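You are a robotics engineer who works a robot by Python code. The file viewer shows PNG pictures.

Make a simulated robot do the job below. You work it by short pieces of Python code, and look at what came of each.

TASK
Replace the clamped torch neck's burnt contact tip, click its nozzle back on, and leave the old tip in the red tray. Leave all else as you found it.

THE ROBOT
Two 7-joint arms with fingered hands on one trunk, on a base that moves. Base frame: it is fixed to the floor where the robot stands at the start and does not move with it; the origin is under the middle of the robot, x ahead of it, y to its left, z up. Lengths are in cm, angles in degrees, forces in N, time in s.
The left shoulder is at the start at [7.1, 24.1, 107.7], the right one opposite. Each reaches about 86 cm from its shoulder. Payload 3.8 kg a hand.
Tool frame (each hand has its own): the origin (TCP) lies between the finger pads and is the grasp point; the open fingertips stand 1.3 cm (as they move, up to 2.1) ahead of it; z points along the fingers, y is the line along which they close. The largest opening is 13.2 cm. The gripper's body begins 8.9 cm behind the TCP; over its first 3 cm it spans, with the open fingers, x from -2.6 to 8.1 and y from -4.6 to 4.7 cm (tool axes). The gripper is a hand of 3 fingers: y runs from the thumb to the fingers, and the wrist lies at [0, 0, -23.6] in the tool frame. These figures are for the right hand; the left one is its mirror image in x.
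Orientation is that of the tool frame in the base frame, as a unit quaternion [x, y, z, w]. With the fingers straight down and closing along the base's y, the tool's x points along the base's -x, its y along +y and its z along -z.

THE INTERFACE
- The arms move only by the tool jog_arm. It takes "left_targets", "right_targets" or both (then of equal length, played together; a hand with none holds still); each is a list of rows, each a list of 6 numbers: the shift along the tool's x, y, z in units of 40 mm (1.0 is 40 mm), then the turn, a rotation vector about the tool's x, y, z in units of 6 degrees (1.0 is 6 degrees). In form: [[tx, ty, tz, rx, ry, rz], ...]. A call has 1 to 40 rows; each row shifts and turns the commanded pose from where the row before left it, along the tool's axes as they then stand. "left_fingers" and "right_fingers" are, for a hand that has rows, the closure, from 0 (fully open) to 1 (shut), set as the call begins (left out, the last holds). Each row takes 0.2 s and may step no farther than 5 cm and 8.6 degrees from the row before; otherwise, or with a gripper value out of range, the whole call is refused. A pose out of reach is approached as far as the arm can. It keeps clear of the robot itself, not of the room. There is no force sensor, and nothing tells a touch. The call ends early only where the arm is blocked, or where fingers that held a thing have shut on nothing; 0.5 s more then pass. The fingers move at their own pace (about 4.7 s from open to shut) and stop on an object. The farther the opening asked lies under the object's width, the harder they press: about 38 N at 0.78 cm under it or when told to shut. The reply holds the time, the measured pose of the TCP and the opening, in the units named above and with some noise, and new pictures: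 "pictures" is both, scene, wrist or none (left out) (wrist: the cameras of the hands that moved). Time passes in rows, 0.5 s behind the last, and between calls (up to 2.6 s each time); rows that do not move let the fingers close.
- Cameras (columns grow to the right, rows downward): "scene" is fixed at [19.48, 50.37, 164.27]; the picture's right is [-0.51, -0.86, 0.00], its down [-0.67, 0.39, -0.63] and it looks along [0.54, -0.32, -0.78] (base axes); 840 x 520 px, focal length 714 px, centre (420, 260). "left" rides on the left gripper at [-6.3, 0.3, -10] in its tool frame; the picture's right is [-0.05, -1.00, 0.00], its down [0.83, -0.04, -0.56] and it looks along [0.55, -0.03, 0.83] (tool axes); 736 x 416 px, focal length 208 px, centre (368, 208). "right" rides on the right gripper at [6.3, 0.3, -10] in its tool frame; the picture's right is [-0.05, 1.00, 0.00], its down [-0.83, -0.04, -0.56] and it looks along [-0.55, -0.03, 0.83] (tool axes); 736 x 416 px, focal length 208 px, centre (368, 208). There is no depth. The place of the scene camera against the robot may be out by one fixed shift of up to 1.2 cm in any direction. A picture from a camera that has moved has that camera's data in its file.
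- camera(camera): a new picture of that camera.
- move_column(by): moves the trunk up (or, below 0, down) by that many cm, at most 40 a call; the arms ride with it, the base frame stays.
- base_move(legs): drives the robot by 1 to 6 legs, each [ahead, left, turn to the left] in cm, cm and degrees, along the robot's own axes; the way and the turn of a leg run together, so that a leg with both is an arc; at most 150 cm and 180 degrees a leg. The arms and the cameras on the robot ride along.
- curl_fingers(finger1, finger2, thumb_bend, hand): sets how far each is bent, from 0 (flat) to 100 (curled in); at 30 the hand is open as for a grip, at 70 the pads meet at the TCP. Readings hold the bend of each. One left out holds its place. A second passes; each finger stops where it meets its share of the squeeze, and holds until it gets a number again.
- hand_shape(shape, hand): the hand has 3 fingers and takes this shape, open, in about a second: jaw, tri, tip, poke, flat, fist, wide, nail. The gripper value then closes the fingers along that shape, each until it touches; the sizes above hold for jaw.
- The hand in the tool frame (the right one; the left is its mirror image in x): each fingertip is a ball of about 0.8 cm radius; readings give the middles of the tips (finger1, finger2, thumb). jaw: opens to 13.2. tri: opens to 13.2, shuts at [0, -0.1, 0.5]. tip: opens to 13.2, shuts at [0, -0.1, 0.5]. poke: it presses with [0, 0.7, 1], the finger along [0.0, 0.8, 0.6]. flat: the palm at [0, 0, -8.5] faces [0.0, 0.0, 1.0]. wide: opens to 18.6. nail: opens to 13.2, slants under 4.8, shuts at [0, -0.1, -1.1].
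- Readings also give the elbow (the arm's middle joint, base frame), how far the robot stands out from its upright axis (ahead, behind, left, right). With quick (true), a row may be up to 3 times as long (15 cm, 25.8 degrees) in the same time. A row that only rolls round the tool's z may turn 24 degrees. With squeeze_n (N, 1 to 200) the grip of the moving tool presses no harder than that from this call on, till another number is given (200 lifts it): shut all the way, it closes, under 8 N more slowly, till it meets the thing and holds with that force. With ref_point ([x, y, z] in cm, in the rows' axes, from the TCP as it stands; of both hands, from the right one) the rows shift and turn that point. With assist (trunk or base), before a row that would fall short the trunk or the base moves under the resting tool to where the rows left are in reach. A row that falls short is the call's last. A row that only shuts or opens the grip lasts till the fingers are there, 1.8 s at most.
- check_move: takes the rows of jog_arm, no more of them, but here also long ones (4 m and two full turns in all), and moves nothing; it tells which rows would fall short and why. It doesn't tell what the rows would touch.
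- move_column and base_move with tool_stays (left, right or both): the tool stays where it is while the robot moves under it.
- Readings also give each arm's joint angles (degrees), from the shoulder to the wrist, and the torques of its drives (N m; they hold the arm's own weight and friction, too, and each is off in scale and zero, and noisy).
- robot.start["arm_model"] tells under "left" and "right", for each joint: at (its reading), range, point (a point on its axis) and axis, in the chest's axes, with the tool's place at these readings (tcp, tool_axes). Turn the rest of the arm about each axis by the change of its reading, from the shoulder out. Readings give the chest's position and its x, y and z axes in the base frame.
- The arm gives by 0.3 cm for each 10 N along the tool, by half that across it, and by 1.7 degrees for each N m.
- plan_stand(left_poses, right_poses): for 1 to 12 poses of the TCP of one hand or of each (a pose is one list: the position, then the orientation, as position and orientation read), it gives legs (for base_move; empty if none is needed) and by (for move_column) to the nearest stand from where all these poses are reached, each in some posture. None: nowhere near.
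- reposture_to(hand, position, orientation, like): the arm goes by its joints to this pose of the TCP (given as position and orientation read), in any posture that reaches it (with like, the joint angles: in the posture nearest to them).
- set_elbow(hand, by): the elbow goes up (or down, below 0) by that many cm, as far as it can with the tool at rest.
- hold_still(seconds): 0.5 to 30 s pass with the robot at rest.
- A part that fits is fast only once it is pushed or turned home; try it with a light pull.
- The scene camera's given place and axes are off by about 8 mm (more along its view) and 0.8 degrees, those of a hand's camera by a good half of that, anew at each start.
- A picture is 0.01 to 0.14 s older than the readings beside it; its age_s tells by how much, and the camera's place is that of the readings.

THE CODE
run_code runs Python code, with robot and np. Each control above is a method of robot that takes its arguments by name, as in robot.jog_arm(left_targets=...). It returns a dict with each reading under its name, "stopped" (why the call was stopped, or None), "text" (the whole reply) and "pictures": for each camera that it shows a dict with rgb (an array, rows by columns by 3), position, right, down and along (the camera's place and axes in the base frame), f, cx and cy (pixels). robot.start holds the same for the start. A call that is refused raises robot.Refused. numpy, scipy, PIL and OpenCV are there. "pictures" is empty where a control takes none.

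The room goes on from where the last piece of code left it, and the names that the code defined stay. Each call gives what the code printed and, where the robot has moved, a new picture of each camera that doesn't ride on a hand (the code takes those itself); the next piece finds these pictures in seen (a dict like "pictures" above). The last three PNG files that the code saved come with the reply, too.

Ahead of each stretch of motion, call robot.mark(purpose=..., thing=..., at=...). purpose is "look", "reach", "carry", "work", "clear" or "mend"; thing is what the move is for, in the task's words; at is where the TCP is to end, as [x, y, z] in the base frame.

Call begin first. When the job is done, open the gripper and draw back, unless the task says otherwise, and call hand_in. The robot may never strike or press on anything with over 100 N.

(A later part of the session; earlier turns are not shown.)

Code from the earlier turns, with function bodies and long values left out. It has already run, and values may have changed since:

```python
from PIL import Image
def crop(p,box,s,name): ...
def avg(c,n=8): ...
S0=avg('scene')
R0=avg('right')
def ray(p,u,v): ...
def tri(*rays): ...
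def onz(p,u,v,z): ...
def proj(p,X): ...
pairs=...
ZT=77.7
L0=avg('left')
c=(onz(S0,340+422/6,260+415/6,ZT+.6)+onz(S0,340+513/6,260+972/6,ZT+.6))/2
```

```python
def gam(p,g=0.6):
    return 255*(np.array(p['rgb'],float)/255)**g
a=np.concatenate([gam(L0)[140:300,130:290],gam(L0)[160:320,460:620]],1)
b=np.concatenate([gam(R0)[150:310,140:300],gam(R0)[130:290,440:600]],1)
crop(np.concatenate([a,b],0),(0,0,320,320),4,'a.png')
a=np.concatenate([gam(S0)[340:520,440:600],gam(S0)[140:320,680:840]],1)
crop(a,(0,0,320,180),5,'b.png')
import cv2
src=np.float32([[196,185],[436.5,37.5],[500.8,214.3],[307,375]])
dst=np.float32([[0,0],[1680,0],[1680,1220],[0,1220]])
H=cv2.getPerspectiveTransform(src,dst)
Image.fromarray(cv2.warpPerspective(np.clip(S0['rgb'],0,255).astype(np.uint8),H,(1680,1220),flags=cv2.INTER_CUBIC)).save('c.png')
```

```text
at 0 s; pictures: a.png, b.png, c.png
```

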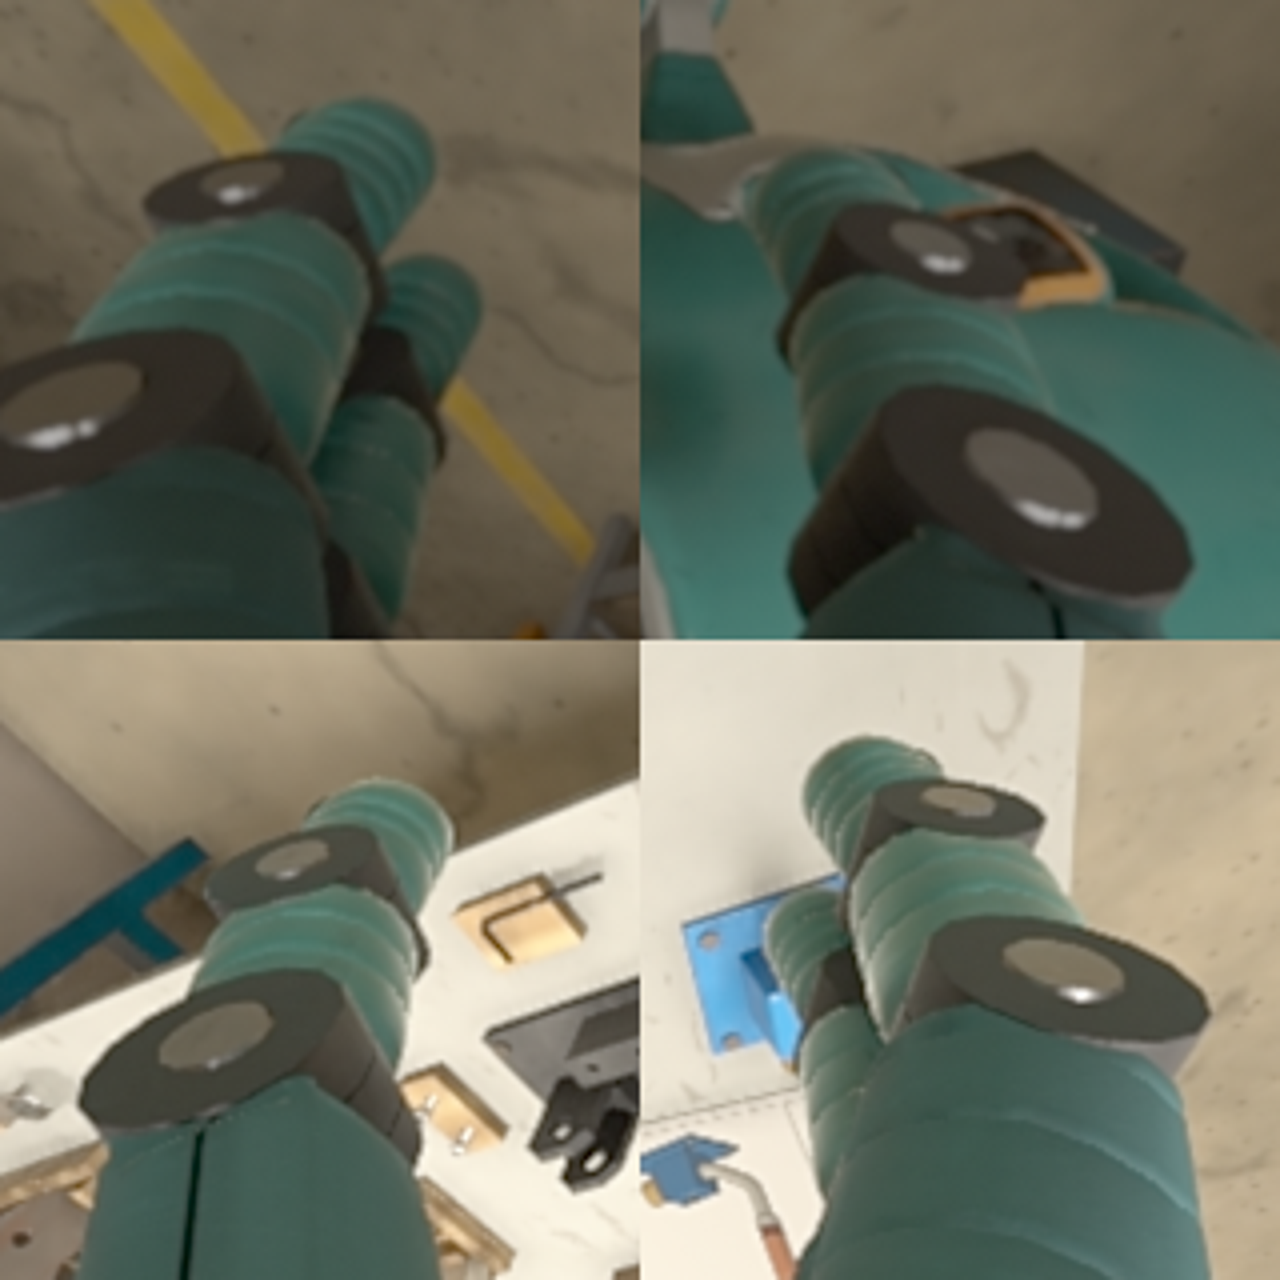

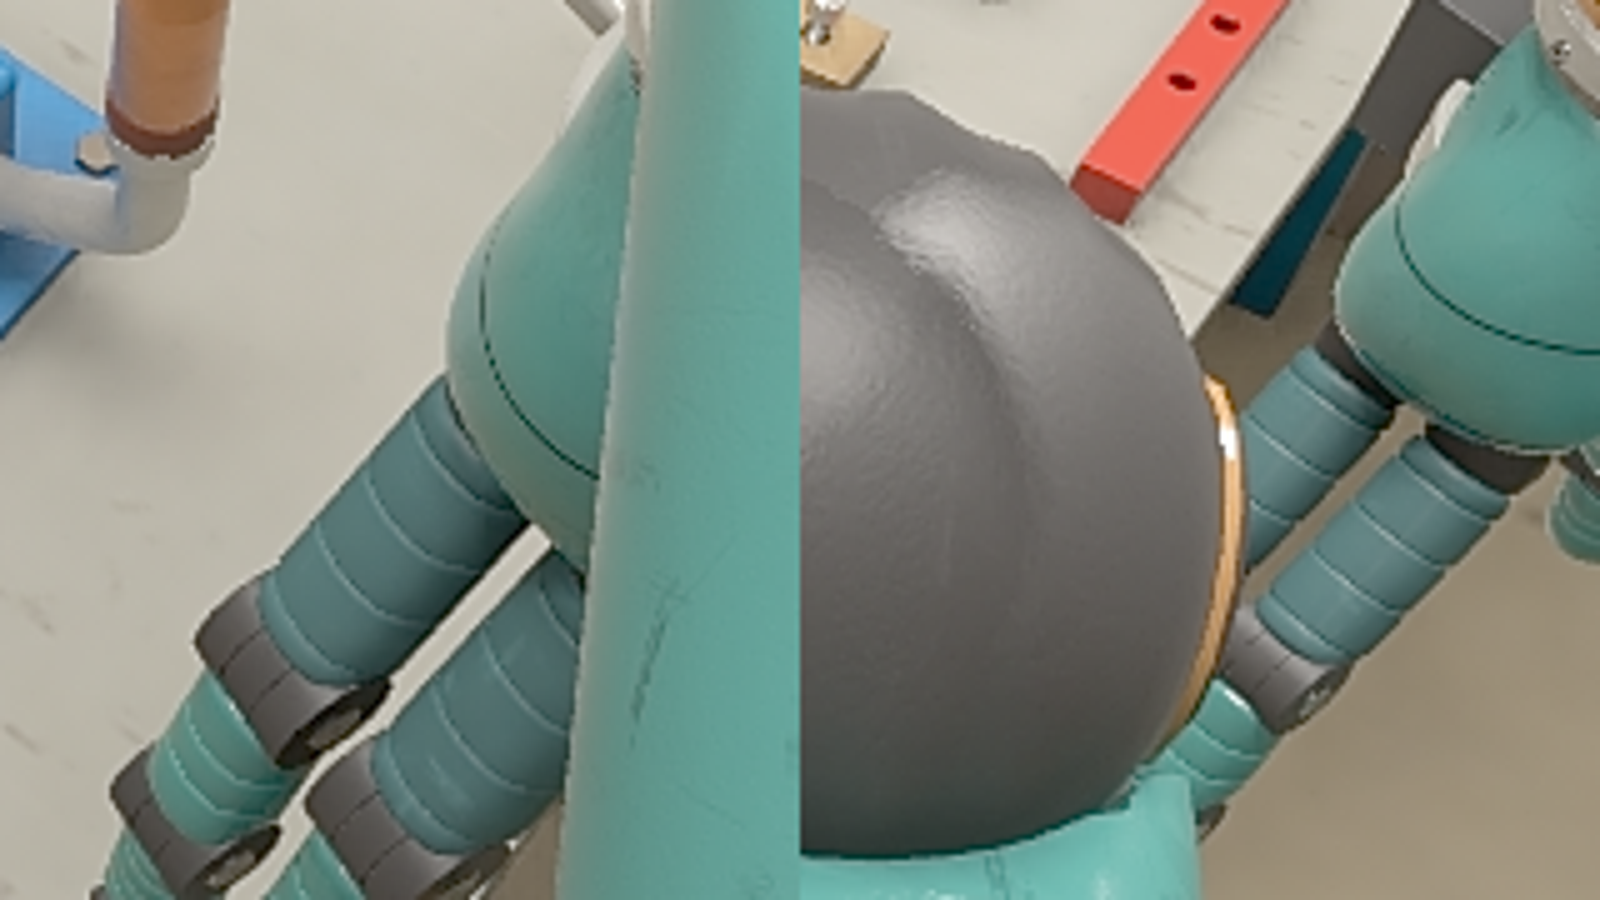

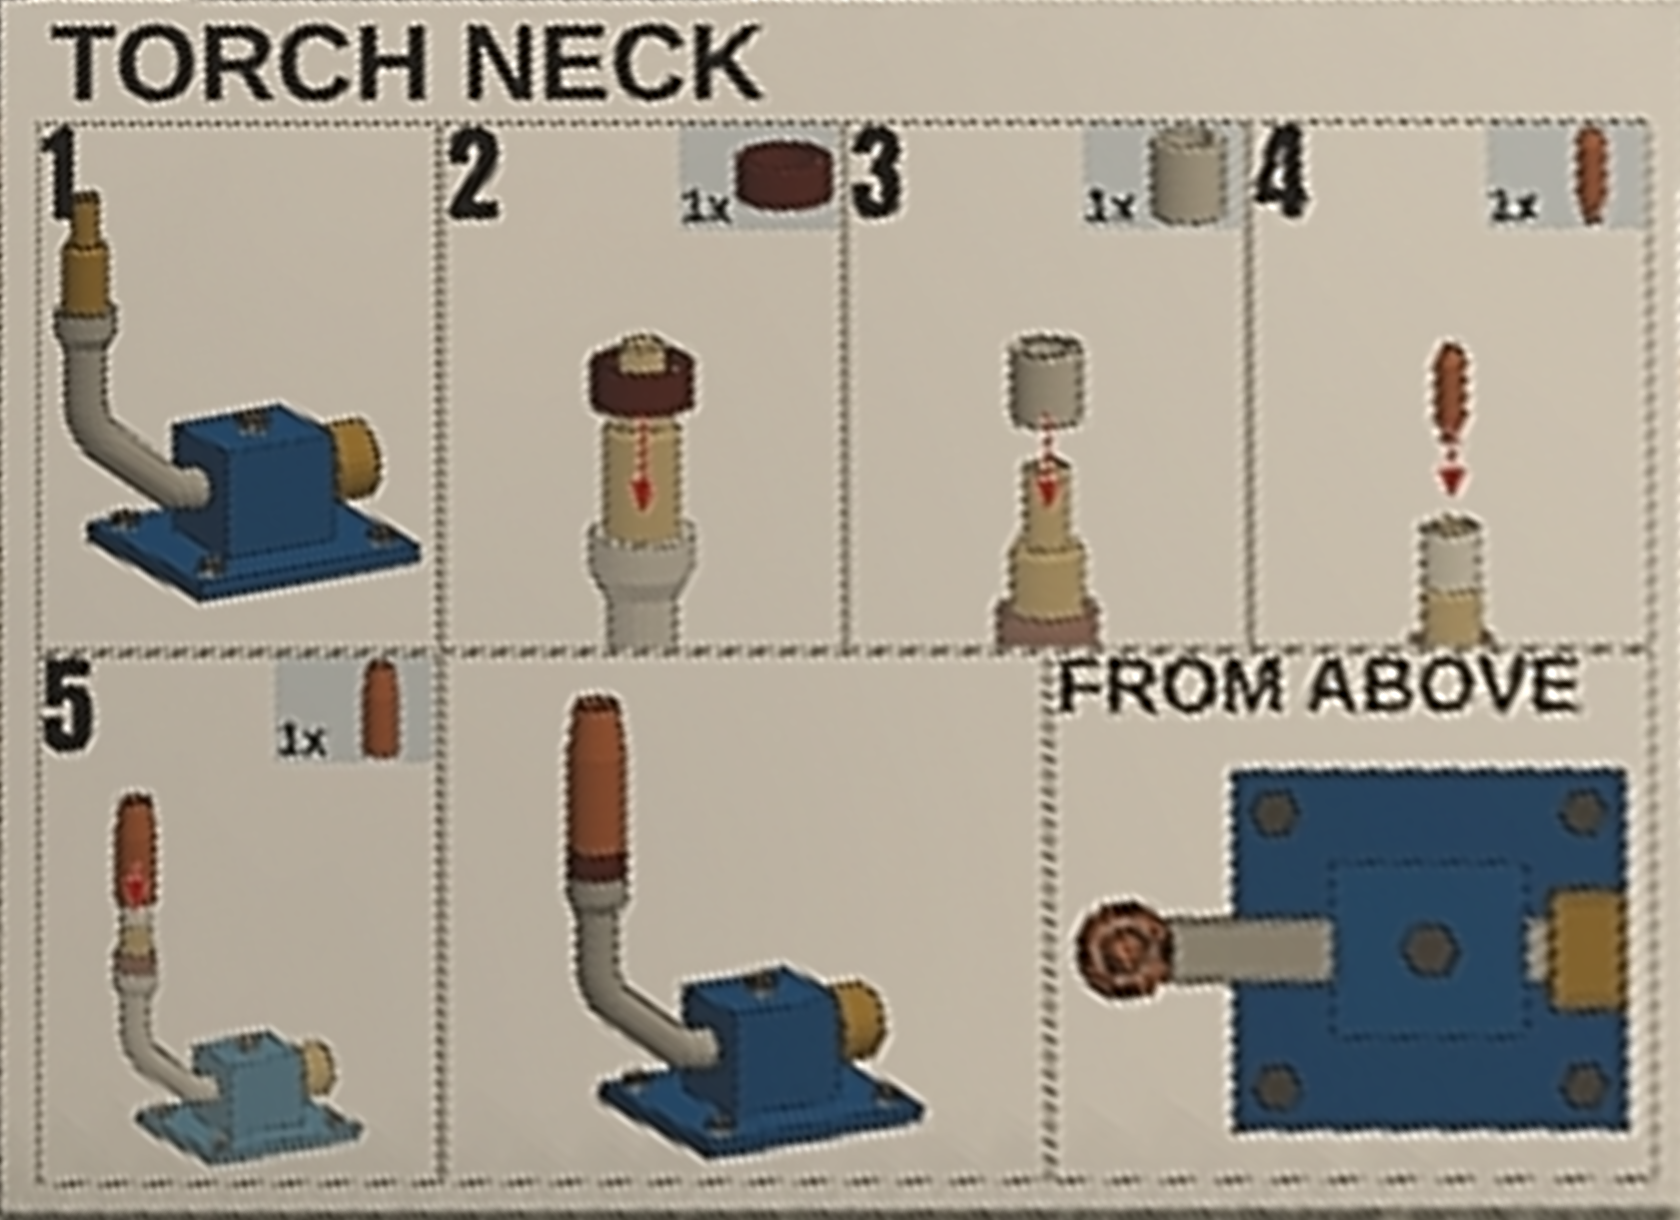

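```python
from scipy.spatial.transform import Rotation as Rot
C0=np.array([34.4,33.1]); U=np.array([np.cos(np.radians(20.1)),np.sin(np.radians(20.1))]); W=np.array([-U[1],U[0]])
def uw(p): d=np.array(p)[:2]-C0; return np.array([d@U,d@W])
def xy(u,w): return C0+u*U+w*W
for n,p,px in [('welder',R0,(590,303)),('welder2',R0,(600,385)),('cable',R0,(610,297)),('cart',R0,(645,318)),('bluefoot',R0,(703,288)),('rackfoot',L0,(110,190)),('yl',L0,(45,0)),('yl2',R0,(620,315)),('leg',R0,(428,92)),('leg2',S0,(130,375))]:
    q=onz(p,*px,0); print(n,q,uw(q))
# floor map
def topview(p,z,ext=(-120,260,-150,230),s=2):
    xs=np.arange(ext[1],ext[0],-1/s); ys=np.arange(ext[3],ext[2],-1/s)
    X,Y=np.meshgrid(xs,ys,indexing='ij'); Pn=np.stack([X,Y,np.full_like(X,z)],-1)
    uv=proj(p,Pn); zz=(Pn-p['position'])@p['along']; uv[zz<=0]=-10
    return cv2.remap(np.clip(gam(p,0.75),0,255).astype(np.uint8),uv[...,0].astype(np.float32),uv[...,1].astype(np.float32),cv2.INTER_LINEAR)
Image.fromarray(np.concatenate([topview(R0,0),topview(L0,0)],1)).save('a.png')
print(robot.plan_stand(right_poses=[[54.7,22.3,95,0,1,0,0],[54.7,22.3,106,0,1,0,0],[66.1,11.1,80.5,0,1,0,0]],left_poses=[[54.7,22.3,97,0,1,0,0]]))
```

```text
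welder [238.76 214.1   -0.  ] [254.11  99.75]
welder2 [477.   354.91   0.  ] [526.23 150.11]
cable [229.3  228.28   0.  ] [250.11 116.32]
cart [270.96 289.15   0.  ] [310.15 159.16]
bluefoot [219.19 307.89   0.  ] [267.97 194.55]
rackfoot [-43.03 208.4    0.  ] [-12.47 191.23]
yl [ 54.62 176.57   0.  ] [ 68.29 127.78]
yl2 [263.34 258.24   0.  ] [292.37 132.75]
leg [42.03 30.18  0.  ] [ 6.16 -5.36]
leg2 [139.96  67.54   0.  ] [110.97  -3.94]
{'stopped': None, 'text': 'legs: [[22.5, 0.0, 0.0], [0.0, 0.0, 15.0]]\nby: 0.0', 'legs': [[22.5, 0.0, 0.0], [0.0, 0.0, 15.0]], 'by': 0.0, 'pictures': {}}
at 0 s; pictures: scene, a.png
```

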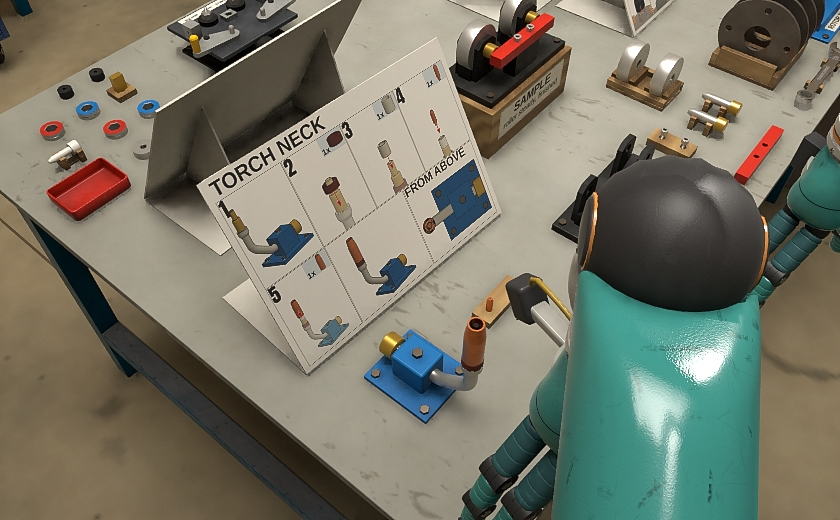

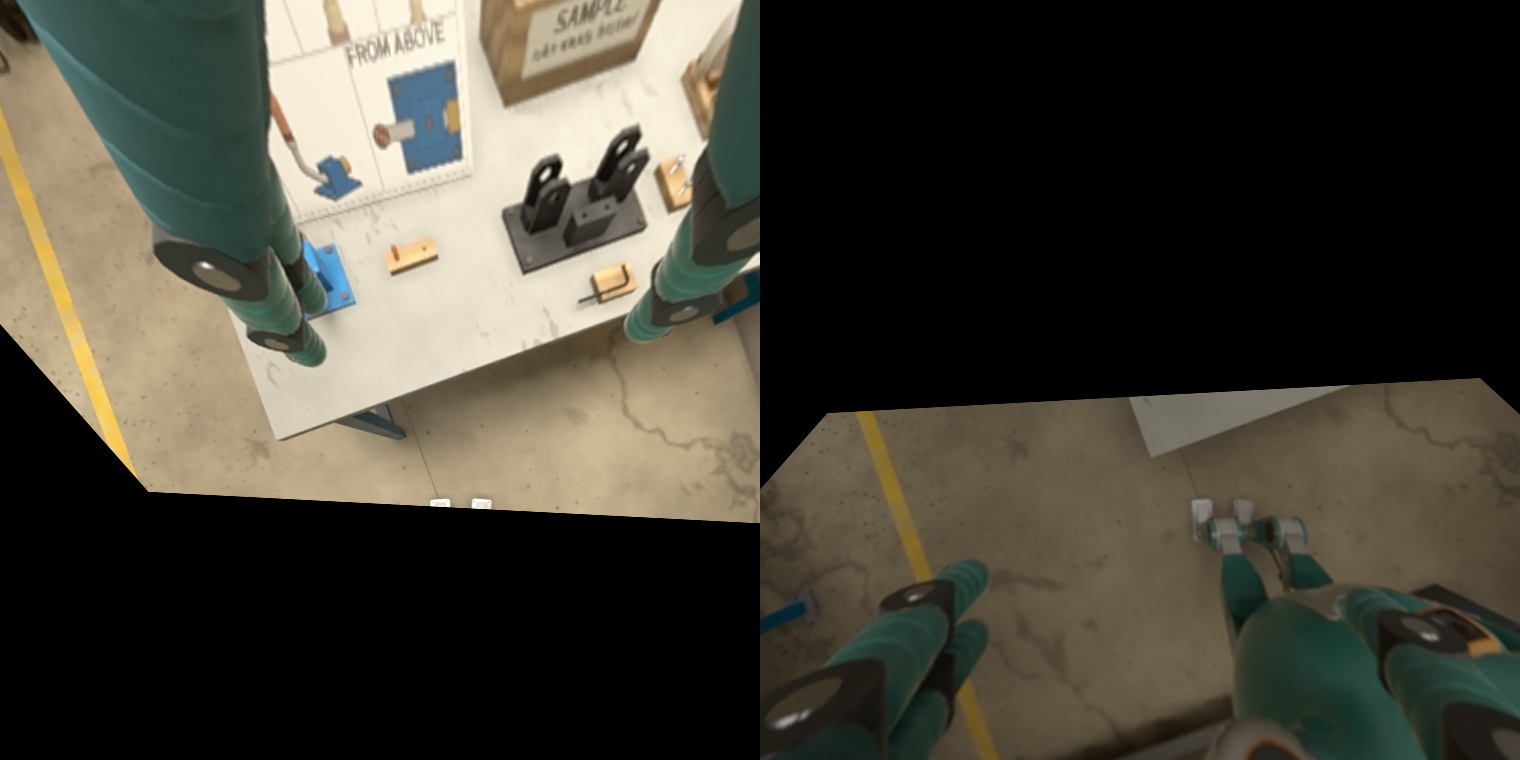

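```python
for i in range(4):
    r=robot.camera(camera='right'); p=r['pictures']['right']; print(list(r.keys()) if i==0 else '',p['position'],p['along']*100)
from scipy.optimize import least_squares
AM=robot.start['arm_model']
def fk(h,q,allp=False):
    m=AM[h]; R=np.eye(3); t=np.zeros(3); pts=[]
    for i in range(7):
        a=np.array(m['axis'][i]); a=a/np.linalg.norm(a); p=np.array(m['point'][i])
        pts.append(R@p+t)
        Ri=Rot.from_rotvec(a*np.radians(q[i]-m['at'][i])).as_matrix()
        t=R@(p-Ri@p)+t; R=R@Ri
    T=np.array(m['tool_axes']).T
    if allp: return R@np.array(m['tcp'])+t,R@T,np.array(pts)
    return R@np.array(m['tcp'])+t,R@T
def chest(r): return np.array(r['chest position']),np.array(r['chest axes']).T
cp,cR=chest(robot.start)
for h in ['left','right']:
    p,R,pts=fk(h,AM[h]['at'],True); print(cp+cR@p,(cR@R).round(2).tolist()); print(cp+pts@cR.T)
def Rz(a): return Rot.from_euler('z',a,degrees=True).as_matrix()
DOWN=Rot.from_quat([0,1,0,0]).as_matrix()
def Rdown(yaw): return Rz(yaw)@DOWN
def ik(h,pos,R,cp,cR,q0,wq=0.002):
    lo,hi=np.array(AM[h]['range']).T; mid=(lo+hi)/2; half=(hi-lo)/2
    pt=cR.T@(np.array(pos)-cp); Rt=cR.T@R
    def f(q):
        p,Rr=fk(h,q)
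        return np.r_[p-pt,20*Rot.from_matrix(Rr@Rt.T).as_rotvec(),0.2*((q-mid)/half)**4]
    s=least_squares(f,np.clip(q0,lo+1,hi-1),bounds=(lo,hi))
    return s.x,np.linalg.norm(s.fun[:6])
def chest_at(x,y,hd,dz=0,pitch=25.4):
    R=Rz(hd); return np.array([x,y,0])+R@np.array([3.75,0,108.67+dz]),R@Rot.from_euler('y',pitch,degrees=True).as_matrix()
for (u,w) in [(-25,-20),(-30,-20)]:
  for dz,pit in [(0,25.4),(9,10)]:
    c1,c2=chest_at(*xy(u,w),20,dz,pit); print('stand',u,w,xy(u,w),dz)
    for h,pos,yaw in [('right',[54.7,22.3,94],60),('right',[54.7,22.3,106],60),('right',[66.1,11.1,80.5],60),('right',[*xy(10,-30),82],60),('left',[54.7,22.3,97],20),('left',[54.7,22.3,104],20)]:
        q,e=ik(h,pos,Rdown(yaw),c1,c2,AM[h]['at']); print(h,np.array(pos),q.round(0),round(e,2),uw(c1+c2@fk(h,q,True)[2][3]),(c1+c2@fk(h,q,True)[2][3])[2].round())
```

```text
['stopped', 'text', 'taken', 'pictures'] [ 30.89  -0.14 121.56] [ 55.35  -2.78 -83.24]
 [ 30.89  -0.14 121.56] [ 55.35  -2.78 -83.24]
 [ 30.89  -0.14 121.56] [ 55.35  -2.78 -83.24]
 [ 30.89  -0.14 121.56] [ 55.35  -2.78 -83.24]
[ 30.29  31.87 117.96] [[-1.0, -0.0, 0.0], [-0.0, 1.0, -0.0], [-0.0, -0.0, -1.0]]
[[  5.56  17.45 107.81]
 [  7.06  24.18 107.69]
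 [  6.92  31.82 113.63]
 [  8.76  48.43 129.09]
 [ 16.04  44.41 134.58]
 [ 30.3   31.87 141.59]
 [ 30.3   31.87 136.09]]
[ 37.12  -0.46 111.5 ] [[-1.0, -0.0, 0.0], [-0.0, 1.0, 0.0], [-0.0, 0.0, -1.0]]
[[  5.56 -17.33 107.81]
 [  8.34 -23.24 110.02]
 [ 17.36 -25.14 112.99]
 [ 38.44 -26.96 121.33]
 [ 39.88 -18.57 126.52]
 [ 37.12  -0.46 135.13]
 [ 37.11  -0.46 129.63]]
stand -25 -20 [17.8   5.73] 0
right [54.7 22.3 94. ] [131.  40. -83. 106. 108. -83. -38.] 0.0 [ 13.75 -46.85] 120.0
right [ 54.7  22.3 106. ] [142.  42. -78.  97. 120. -93. -43.] 0.0 [ 11.11 -46.54] 126.0
right [66.1 11.1 80.5] [111.  58. -89. 109.  91. -75. -55.] 0.0 [ 11.92 -58.54] 112.0
right [54.1   8.36 82.  ] [114.  59. -90. 133.  87. -75. -31.] 0.0 [ 11.59 -58.77] 114.0
left [54.7 22.3 97. ] [-43. 147.  90. 119. -67.  69. -12.] 6.57 [ 3.46 20.96] 123.0
left [ 54.7  22.3 104. ] [-33. 147.  90. 114. -58.  75. -15.] 6.44 [ 1.88 20.34] 126.0
stand -25 -20 [17.8   5.73] 9
right [54.7 22.3 94. ] [109.  33. -89. 107.  98. -73. -35.] 0.0 [ 14.71 -45.9 ] 126.0
right [ 54.7  22.3 106. ] [121.  38. -84. 104. 113. -81. -41.] 0.0 [ 12.23 -46.64] 133.0
right [66.1 11.1 80.5] [ 84.  47. -88. 102.  80. -71. -55.] 0.0 [ 11.93 -57.64] 115.0
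right [54.1   8.36 82.  ] [ 86.  49. -93. 127.  71. -72. -30.] 0.0 [ 11.84 -58.11] 116.0
left [54.7 22.3 97. ] [-66. 147.  83. 127. -79.  53. -11.] 9.12 [ 2.57 23.09] 130.0
left [ 54.7  22.3 104. ] [-61. 147.  90. 123. -70.  62. -13.] 8.06 [ 2.03 22.54] 132.0
stand -30 -20 [13.1   4.01] 0
right [54.7 22.3 94. ] [130.  39. -85.  96. 108. -84. -47.] 0.0 [  8.97 -46.25] 120.0
right [ 54.7  22.3 106. ] [142.  40. -82.  86. 119. -94. -52.] 0.0 [  6.41 -45.43] 126.0
right [66.1 11.1 80.5] [111.  54. -88.  97.  93. -76. -64.] 0.0 [  7.83 -56.76] 111.0
right [54.1   8.36 82.  ] [114.  59. -89. 124.  90. -75. -41.] 0.0 [  6.67 -58.68] 113.0
left [54.7 22.3 97. ] [-46. 147.  90. 113. -69.  68. -18.] 7.73 [-1.18 21.17] 122.0
left [ 54.7  22.3 104. ] [-37. 147.  90. 108. -61.  74. -20.] 7.7 [-2.5  20.55] 125.0
stand -30 -20 [13.1   4.01] 9
right [54.7 22.3 94. ] [108.  32. -89.  96. 100. -75. -45.] 0.0 [  9.88 -45.61] 125.0
right [ 54.7  22.3 106. ] [120.  36. -86.  94. 113. -82. -50.] 0.0 [  7.65 -45.88] 132.0
right [66.1 11.1 80.5] [ 84.  43. -87.  90.  83. -71. -65.] 0.0 [  7.73 -55.7 ] 114.0
right [54.1   8.36 82.  ] [ 86.  48. -91. 118.  76. -71. -40.] 0.0 [  6.94 -57.94] 116.0
left [54.7 22.3 97. ] [-66. 147.  82. 121. -78.  51. -17.] 10.34 [-2.41 23.12] 130.0
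left [ 54.7  22.3 104. ] [-64. 147.  90. 118. -71.  61. -18.] 9.3 [-2.68 22.79] 131.0
at 0 s; pictures: none, as the robot has not moved
```

```python
rng=np.random.default_rng(0)
def ikall(h,pos,R,c1,c2,n=25):
    lo,hi=np.array(AM[h]['range']).T; out=[]
    for i in range(n):
        q,e=ik(h,pos,R,c1,c2,rng.uniform(lo,hi))
        if e<0.05 and not any(np.abs(q-o).max()<5 for o in out): out.append(q)
    return out
c1,c2=chest_at(*xy(-28,-20),20)
for yaw in [-160,-70,20]:
  for q in ikall('left',[54.7,22.3,97],Rdown(yaw),c1,c2):
    el=c1+c2@fk('left',q,True)[2][3]; print(yaw,q.round(),uw(el),el[2].round())
def pose(r,h): return np.array(r[h+'_position']),Rot.from_quat(r[h+'_orientation']).as_matrix()
def row(p0,R0_,p1,R1):
    return list(map(float,np.r_[R0_.T@(np.array(p1)-p0)/4,np.degrees(Rot.from_matrix(R0_.T@R1).as_rotvec())/6]))
pl,Rl=pose(robot.start,'left'); pr,Rr=pose(robot.start,'right')
# the same poses as they will lie to the robot after the base move
for yaw in [0,-45,-90,-135,-170,90]:
    print('L',yaw,robot.check_move(left_targets=[row(pl,Rl,[43,3,104],Rdown(yaw)),[0,0,7/4,0,0,0]])['text'])
for yaw in [0,40,90]:
    print('R',yaw,robot.check_move(right_targets=[row(pr,Rr,[43,3,104],Rdown(yaw)),[0,0,10/4,0,0,0]])['text'])
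```

```text
-160 [ 148.   50. -104.  107.  -58.   72.  166.] [ 6.15 10.23] 129.0
-160 [132.  51. -84. 107. 111. -85.  -7.] [ 9.17 12.12] 122.0
-70 [134.  51. -85. 107. -68.  84. -97.] [ 8.93 12.03] 123.0
-70 [132.  51. -84. 107. 111. -85.  83.] [ 9.16 12.11] 122.0
20 [ 145.   50. -101.  107.  120.  -74.  168.] [ 6.71 10.69] 127.0
20 [134.  51. -86. 107. -68.  84.  -7.] [ 8.89 12.01] 123.0
L 0 left hand would fall short: row 1, 2 (row 1: joint 2 at its end (1 is at the shoulder); short by 12.8 cm and 0.0 degrees; the last pose is in reach with the trunk moved by 5.0 cm; with assist the robot looks for a place from which the rows are in reach)
left fingertips at the last pose, as now bent (base frame): [[44.2, 10.4, 96.6], [41.8, 10.4, 96.6], [43.0, -4.5, 96.7]]
L -45 left hand would fall short: row 1, 2 (row 1: joint 2 at its end (1 is at the shoulder); short by 12.8 cm and 17.0 degrees; the last pose is in reach with the trunk moved by 5.0 cm; with assist the robot looks for a place from which the rows are in reach)
left fingertips at the last pose, as now bent (base frame): [[49.1, 7.4, 96.6], [47.4, 9.1, 96.6], [37.7, -2.3, 96.7]]
L -90 left hand would fall short: row 1, 2 (row 1: joint 2 at its end (1 is at the shoulder); short by 12.7 cm and 34.0 degrees; the last pose is in reach with the trunk moved by 5.0 cm; with assist the robot looks for a place from which the rows are in reach)
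left fingertips at the last pose, as now bent (base frame): [[50.4, 1.8, 96.6], [50.4, 4.2, 96.6], [35.5, 3.0, 96.7]]
L -135 left hand would fall short: row 1, 2 (row 1: joint 2 at its end (1 is at the shoulder); short by 12.8 cm and 50.0 degrees; the last pose is in reach with the trunk moved by 5.0 cm; with assist the robot looks for a place from which the rows are in reach)
left fingertips at the last pose, as now bent (base frame): [[47.4, -3.1, 96.6], [49.1, -1.4, 96.6], [37.7, 8.3, 96.7]]
L -170 left hand would fall short: row 1, 2 (row 1: joint 2 at its end (1 is at the shoulder); short by 12.7 cm and 63.0 degrees; the last pose is in reach with the trunk moved by 5.0 cm; with assist the robot looks for a place from which the rows are in reach)
left fingertips at the last pose, as now bent (base frame): [[43.1, -4.5, 96.6], [45.5, -4.1, 96.6], [41.7, 10.4, 96.7]]
L 90 left hand would fall short: row 1, 2 (row 1: joint 2 at its end (1 is at the shoulder); short by 12.7 cm and 33.0 degrees; the last pose is in reach with the trunk moved by 5.0 cm; with assist the robot looks for a place from which the rows are in reach)
left fingertips at the last pose, as now bent (base frame): [[35.6, 4.2, 96.6], [35.6, 1.8, 96.6], [50.5, 3.0, 96.7]]
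R 0 every row is in reach
right fingertips at the last pose, as now bent (base frame): [[41.9, 10.5, 93.6], [44.3, 10.5, 93.6], [43.1, -4.4, 93.7]]
R 40 every row is in reach
right fingertips at the last pose, as now bent (base frame): [[37.4, 8.0, 93.6], [39.2, 9.5, 93.6], [47.9, -2.6, 93.7]]
R 90 every row is in reach
right fingertips at the last pose, as now bent (base frame): [[35.7, 1.9, 93.6], [35.7, 4.3, 93.6], [50.6, 3.1, 93.7]]
at 0 s; pictures: scene
```

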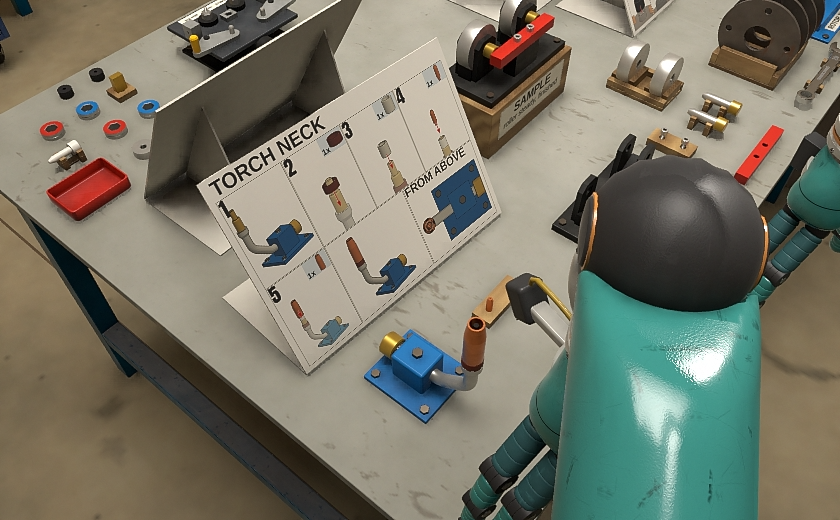

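```python
LOG=[]; VIEWS={}
def show(r,hs=('left','right')):
    print('t',r['time'],'stopped',r['stopped'],'base',r['robot x, y, heading'],'chest',r['chest position'])
    for h in hs:
        p,R=pose(r,h); e=Rot.from_matrix(R@DOWN.T).as_euler('zyx',degrees=True)
        print(h,p,'yaw,tilt y,x',e,'gap',r[h+'_finger_gap'],r[h+'_shape'],r[h+'_bend'],r[h+'_fingertips']); print('   q',r[h+'_joint angles'],'tau',r[h+'_joint torques'])
def keep(r):
    global last
    last=r; LOG.append(r); return r
def snap(name,cams=('scene','right'),n=6):
    VIEWS[name]={c:avg(c,n) for c in cams}; VIEWS[name]['r']=last; return VIEWS[name]
robot.mark(purpose='reach',thing='nozzle',at=[54.7,22.3,94])
r=keep(robot.base_move(legs=[[17,0.4,20.1]])); show(r)
v=snap('A',('scene','right','left'))
crop(v['right'],(0,0,736,416),2,'a.png')
```

```text
t 1.8 stopped None base [16.68, 3.35, 19.8] chest [20.54, 4.73, 108.76]
left [ 34.41  43.72 117.92] yaw,tilt y,x [20.15  0.   -0.  ] gap 13.17 jaw [30.0, 30.0, 30.0] [[-1.22, 7.43, 0.52], [1.21, 7.4, 0.54], [-0.01, -7.5, 0.38]]
   q [43.6, 130.8, 22.6, 106.7, -37.5, 110.2, -48.6] tau [3.56, 7.43, 3.75, -3.53, 0.0, 0.06, 0.01]
right [ 51.88  15.66 111.37] yaw,tilt y,x [20.15  0.11 -0.02] gap 13.2 jaw [30.0, 30.0, 30.0] [[1.27, 7.39, 0.44], [-1.23, 7.4, 0.46], [-0.04, -7.47, 0.47]]
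   q [129.7, 39.9, -49.6, 99.9, 115.2, -115.2, 8.7] tau [13.11, 4.18, 4.32, -1.53, 0.15, -0.01, 0.08]
at 2 s; pictures: scene, a.png
```

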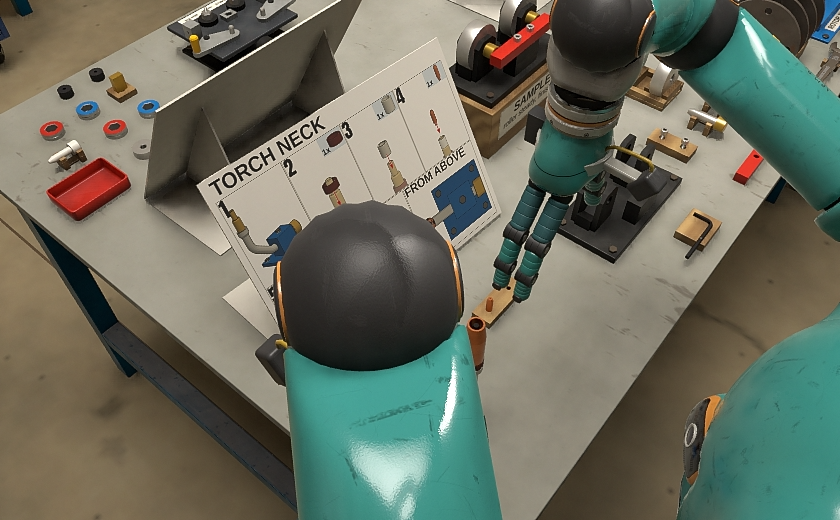

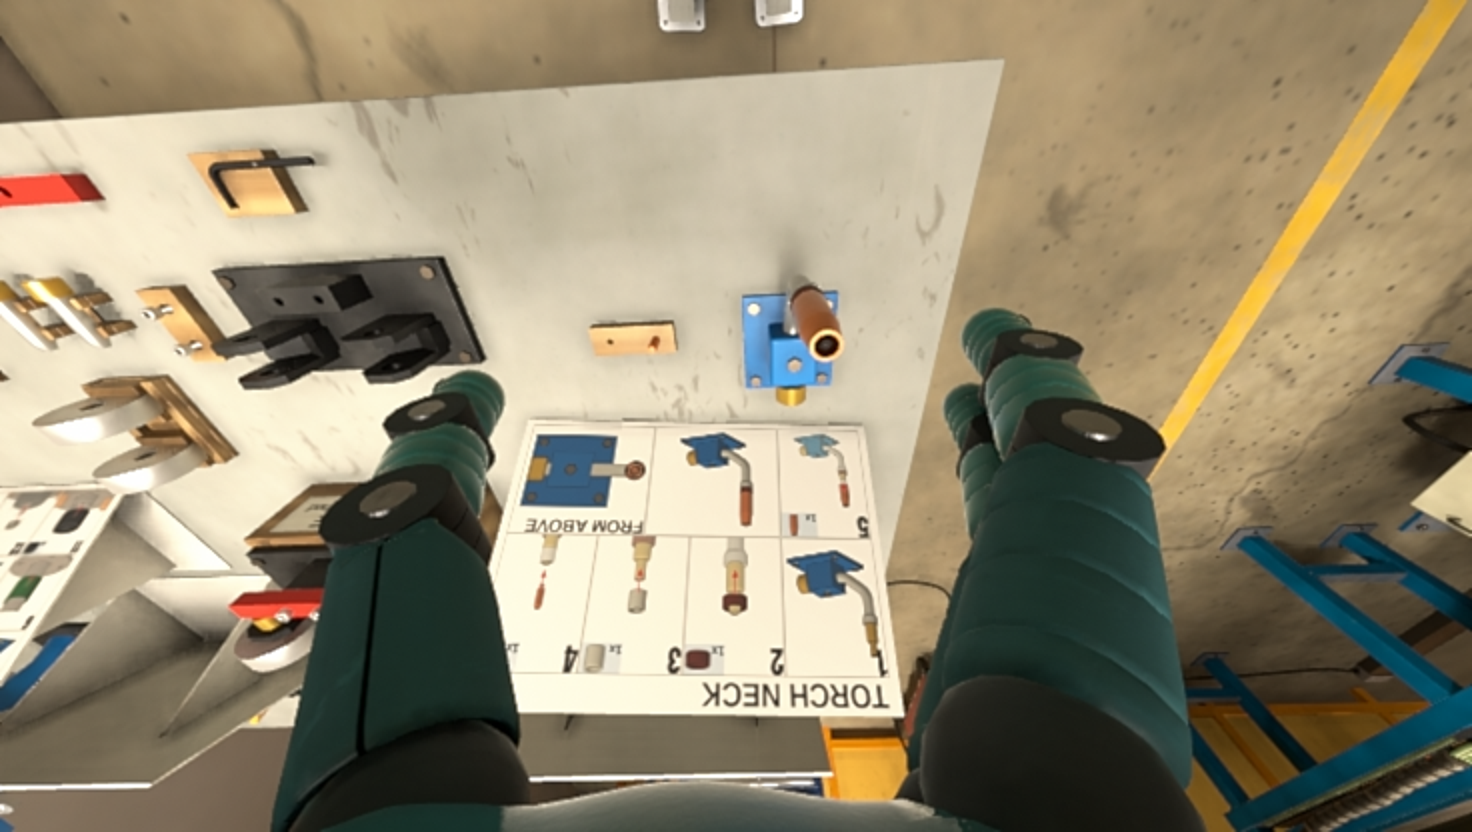

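```python
from PIL import ImageDraw
def zoom(p,box,s,name=None,g=1.0,marks=(),curves=(),step=10):
    a=gam(p,g) if isinstance(p,dict) else p
    im=Image.fromarray(np.clip(a,0,255).astype(np.uint8)).crop(box); im=im.resize((int(im.width*s),int(im.height*s)),Image.BICUBIC)
    d=ImageDraw.Draw(im)
    for x in range((box[0]//step+1)*step,box[2],step): d.line([((x-box[0])*s,0),((x-box[0])*s,8)],fill='yellow'); d.text(((x-box[0])*s-8,9),str(x),fill='red')
    for y in range((box[1]//step+1)*step,box[3],step): d.line([(0,(y-box[1])*s),(8,(y-box[1])*s)],fill='yellow'); d.text((10,(y-box[1])*s-5),str(y),fill='red')
    for m in marks:
        x,y=(m[0]-box[0])*s,(m[1]-box[1])*s; d.line([(x-5,y),(x+5,y)],fill='lime'); d.line([(x,y-5),(x,y+5)],fill='lime')
    for c in curves:
        d.line([((m[0]-box[0])*s,(m[1]-box[1])*s) for m in c],fill='lime')
    if name: im.save(name)
    return im
v=VIEWS['A']
zoom(v['right'],(285,125,435,215),10,'a.png')
zoom(v['scene'],(460,160,730,345),5,'b.png')
zoom(v['right'],(85,65,255,205),8,'c.png')
print({k:x for k,x in v['right'].items() if k!='rgb'})
for rr,pp in [(robot.start,R0),(v['r'],v['right'])]:
    p,R=pose(rr,'right'); print(R.T@(pp['position']-p),R.T@pp['along']*100,R.T@pp['right']*100)
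print(tri(ray(S0,340+818/6,260+385/6),ray(v['right'],413,172.5)))
```

```text
{'position': array([ 45.94,  13.95, 121.46]), 'right': array([-0.29,  0.96,  0.  ]), 'down': array([0.8 , 0.24, 0.56]), 'along': array([ 0.53,  0.16, -0.83]), 'f': 207.9, 'cx': 368.0, 'cy': 208.0, 'age_s': 0.106}
[  6.2    0.43 -10.08] [-55.35  -2.61  83.25] [-5.16 99.87 -0.3 ]
[  6.19   0.44 -10.08] [-55.63  -2.95  83.05] [-5.36 99.85 -0.04]
(array([54.48, 22.27, 98.23]), [0.21877203493121172, 0.21877203493123448])
at 2 s; pictures: a.png, b.png, c.png
```

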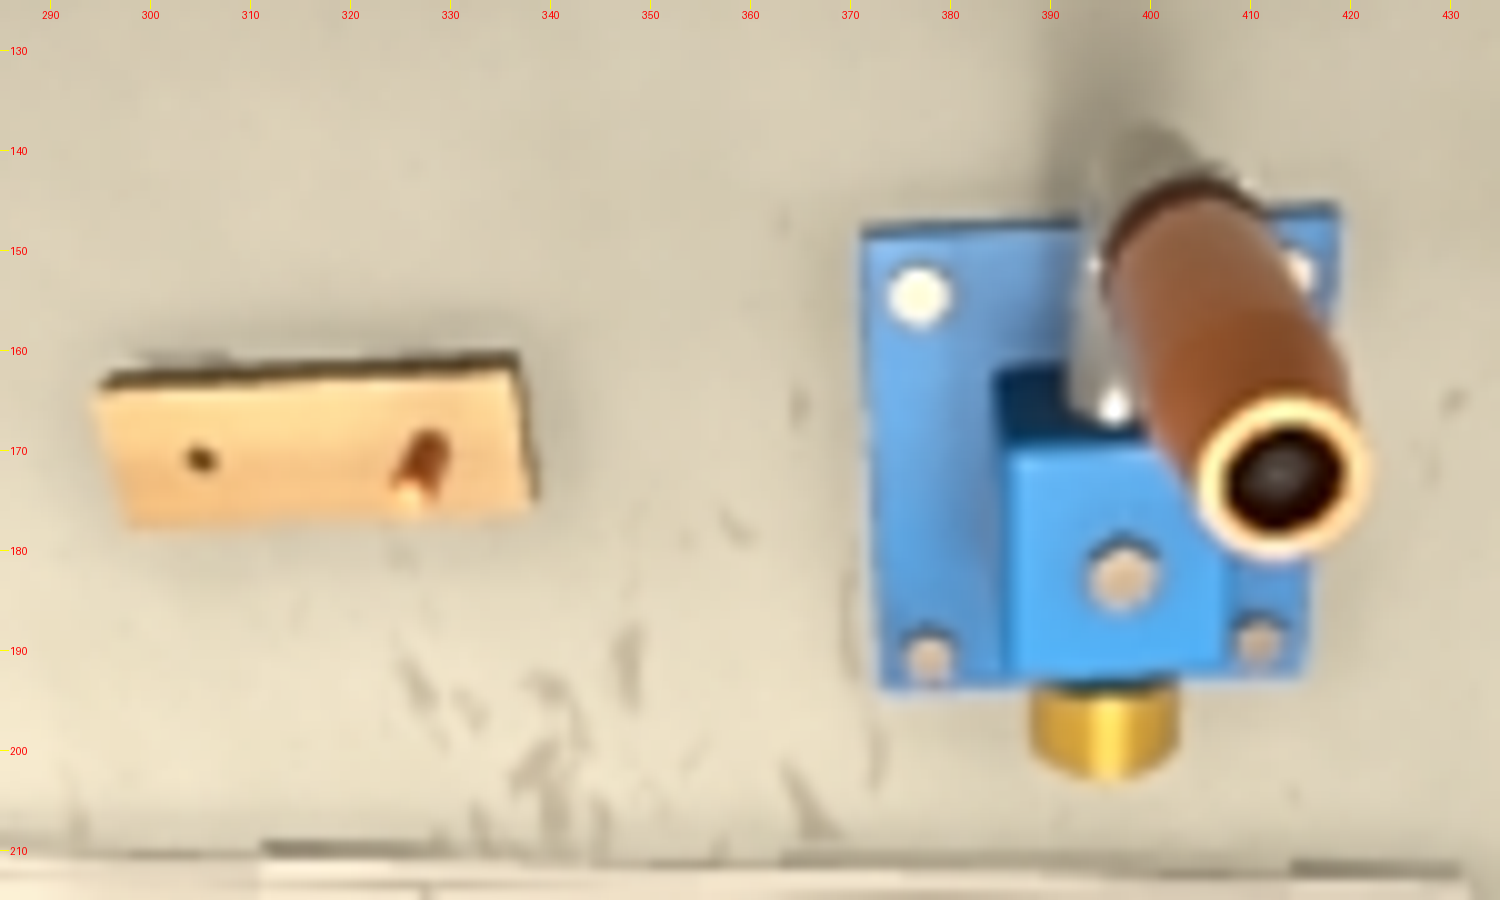

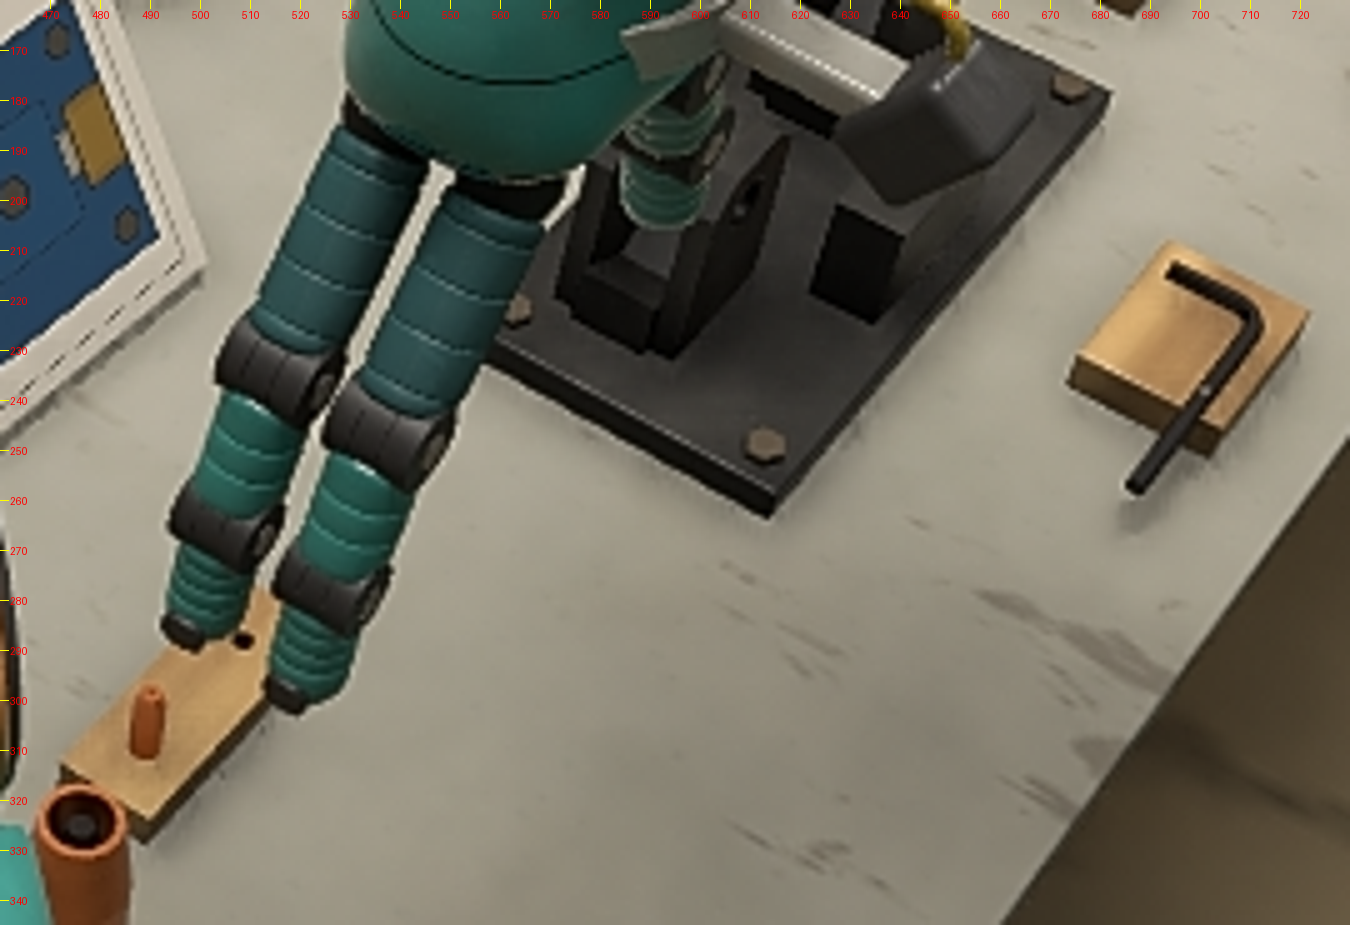

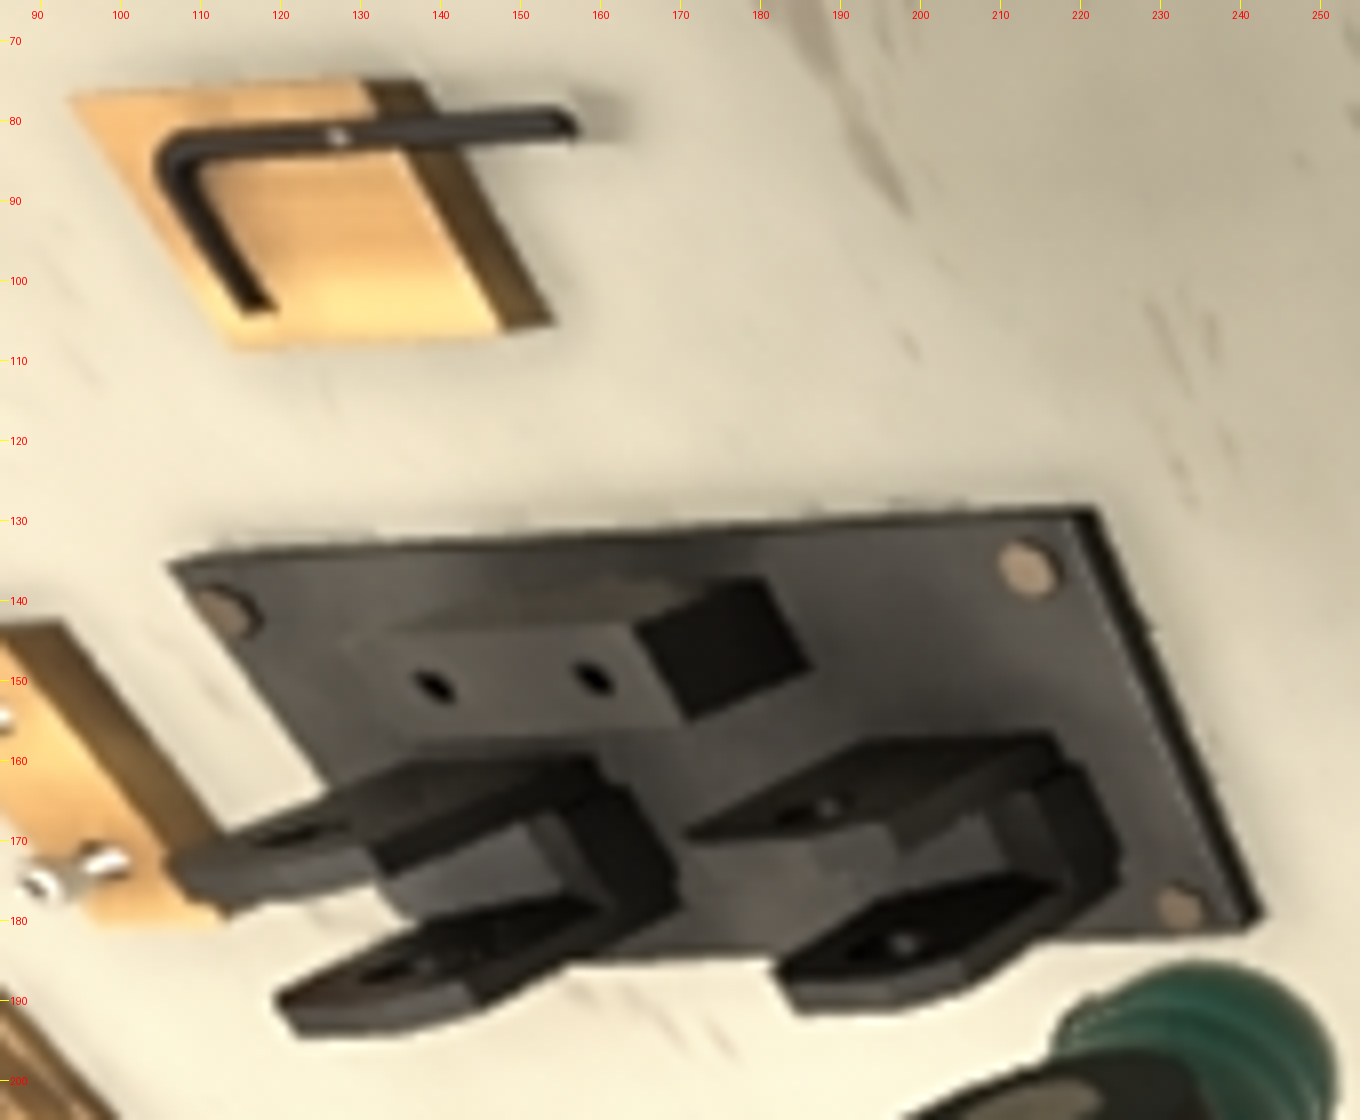

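```python
def sphere_sil(p,c,r,n=60):
    o=np.array(p['position']); d=np.array(c)-o; L=np.linalg.norm(d); d/=L
    a=np.array(p['right'])-d*(d@p['right']); a/=np.linalg.norm(a); b=np.cross(d,a)
    cc=np.array(c)-d*r*r/L; rr=r*np.sqrt(1-(r/L)**2); t=np.linspace(0,2*np.pi,n+1)
    return proj(p,cc+rr*(np.outer(np.cos(t),a)+np.outer(np.sin(t),b)))
def circ(p,c,r,n=48,R=np.eye(3)):
    t=np.linspace(0,2*np.pi,n+1); return proj(p,np.array(c)+r*np.c_[np.cos(t),np.sin(t),0*t]@R.T)
def hcat(ims,name):
    w=sum(i.width for i in ims); o=Image.new('RGB',(w,max(i.height for i in ims))); x=0
    for i in ims: o.paste(i,(x,0)); x+=i.width
    if name: o.save(name)
    return o
pr,Rr=pose(v['r'],'right'); TIPS=np.array([[1.22,7.41,.49],[-1.22,7.41,.49],[0,-7.48,.43]])
cs=[sphere_sil(v['right'],pr+Rr@t,0.83) for t in TIPS]
hcat([zoom(v['right'],(200,165,270,235),10,curves=cs),zoom(v['right'],(460,145,530,225),10,curves=cs)],'a.png')
cs=[sphere_sil(v['scene'],pr+Rr@t,0.83) for t in TIPS]
zoom(v['scene'],(480,170,620,320),7,'b.png',curves=cs)
zoom(R0,(245,195,475,275),7,'c.png')
```

```text
at 2 s; pictures: a.png, b.png, c.png
```

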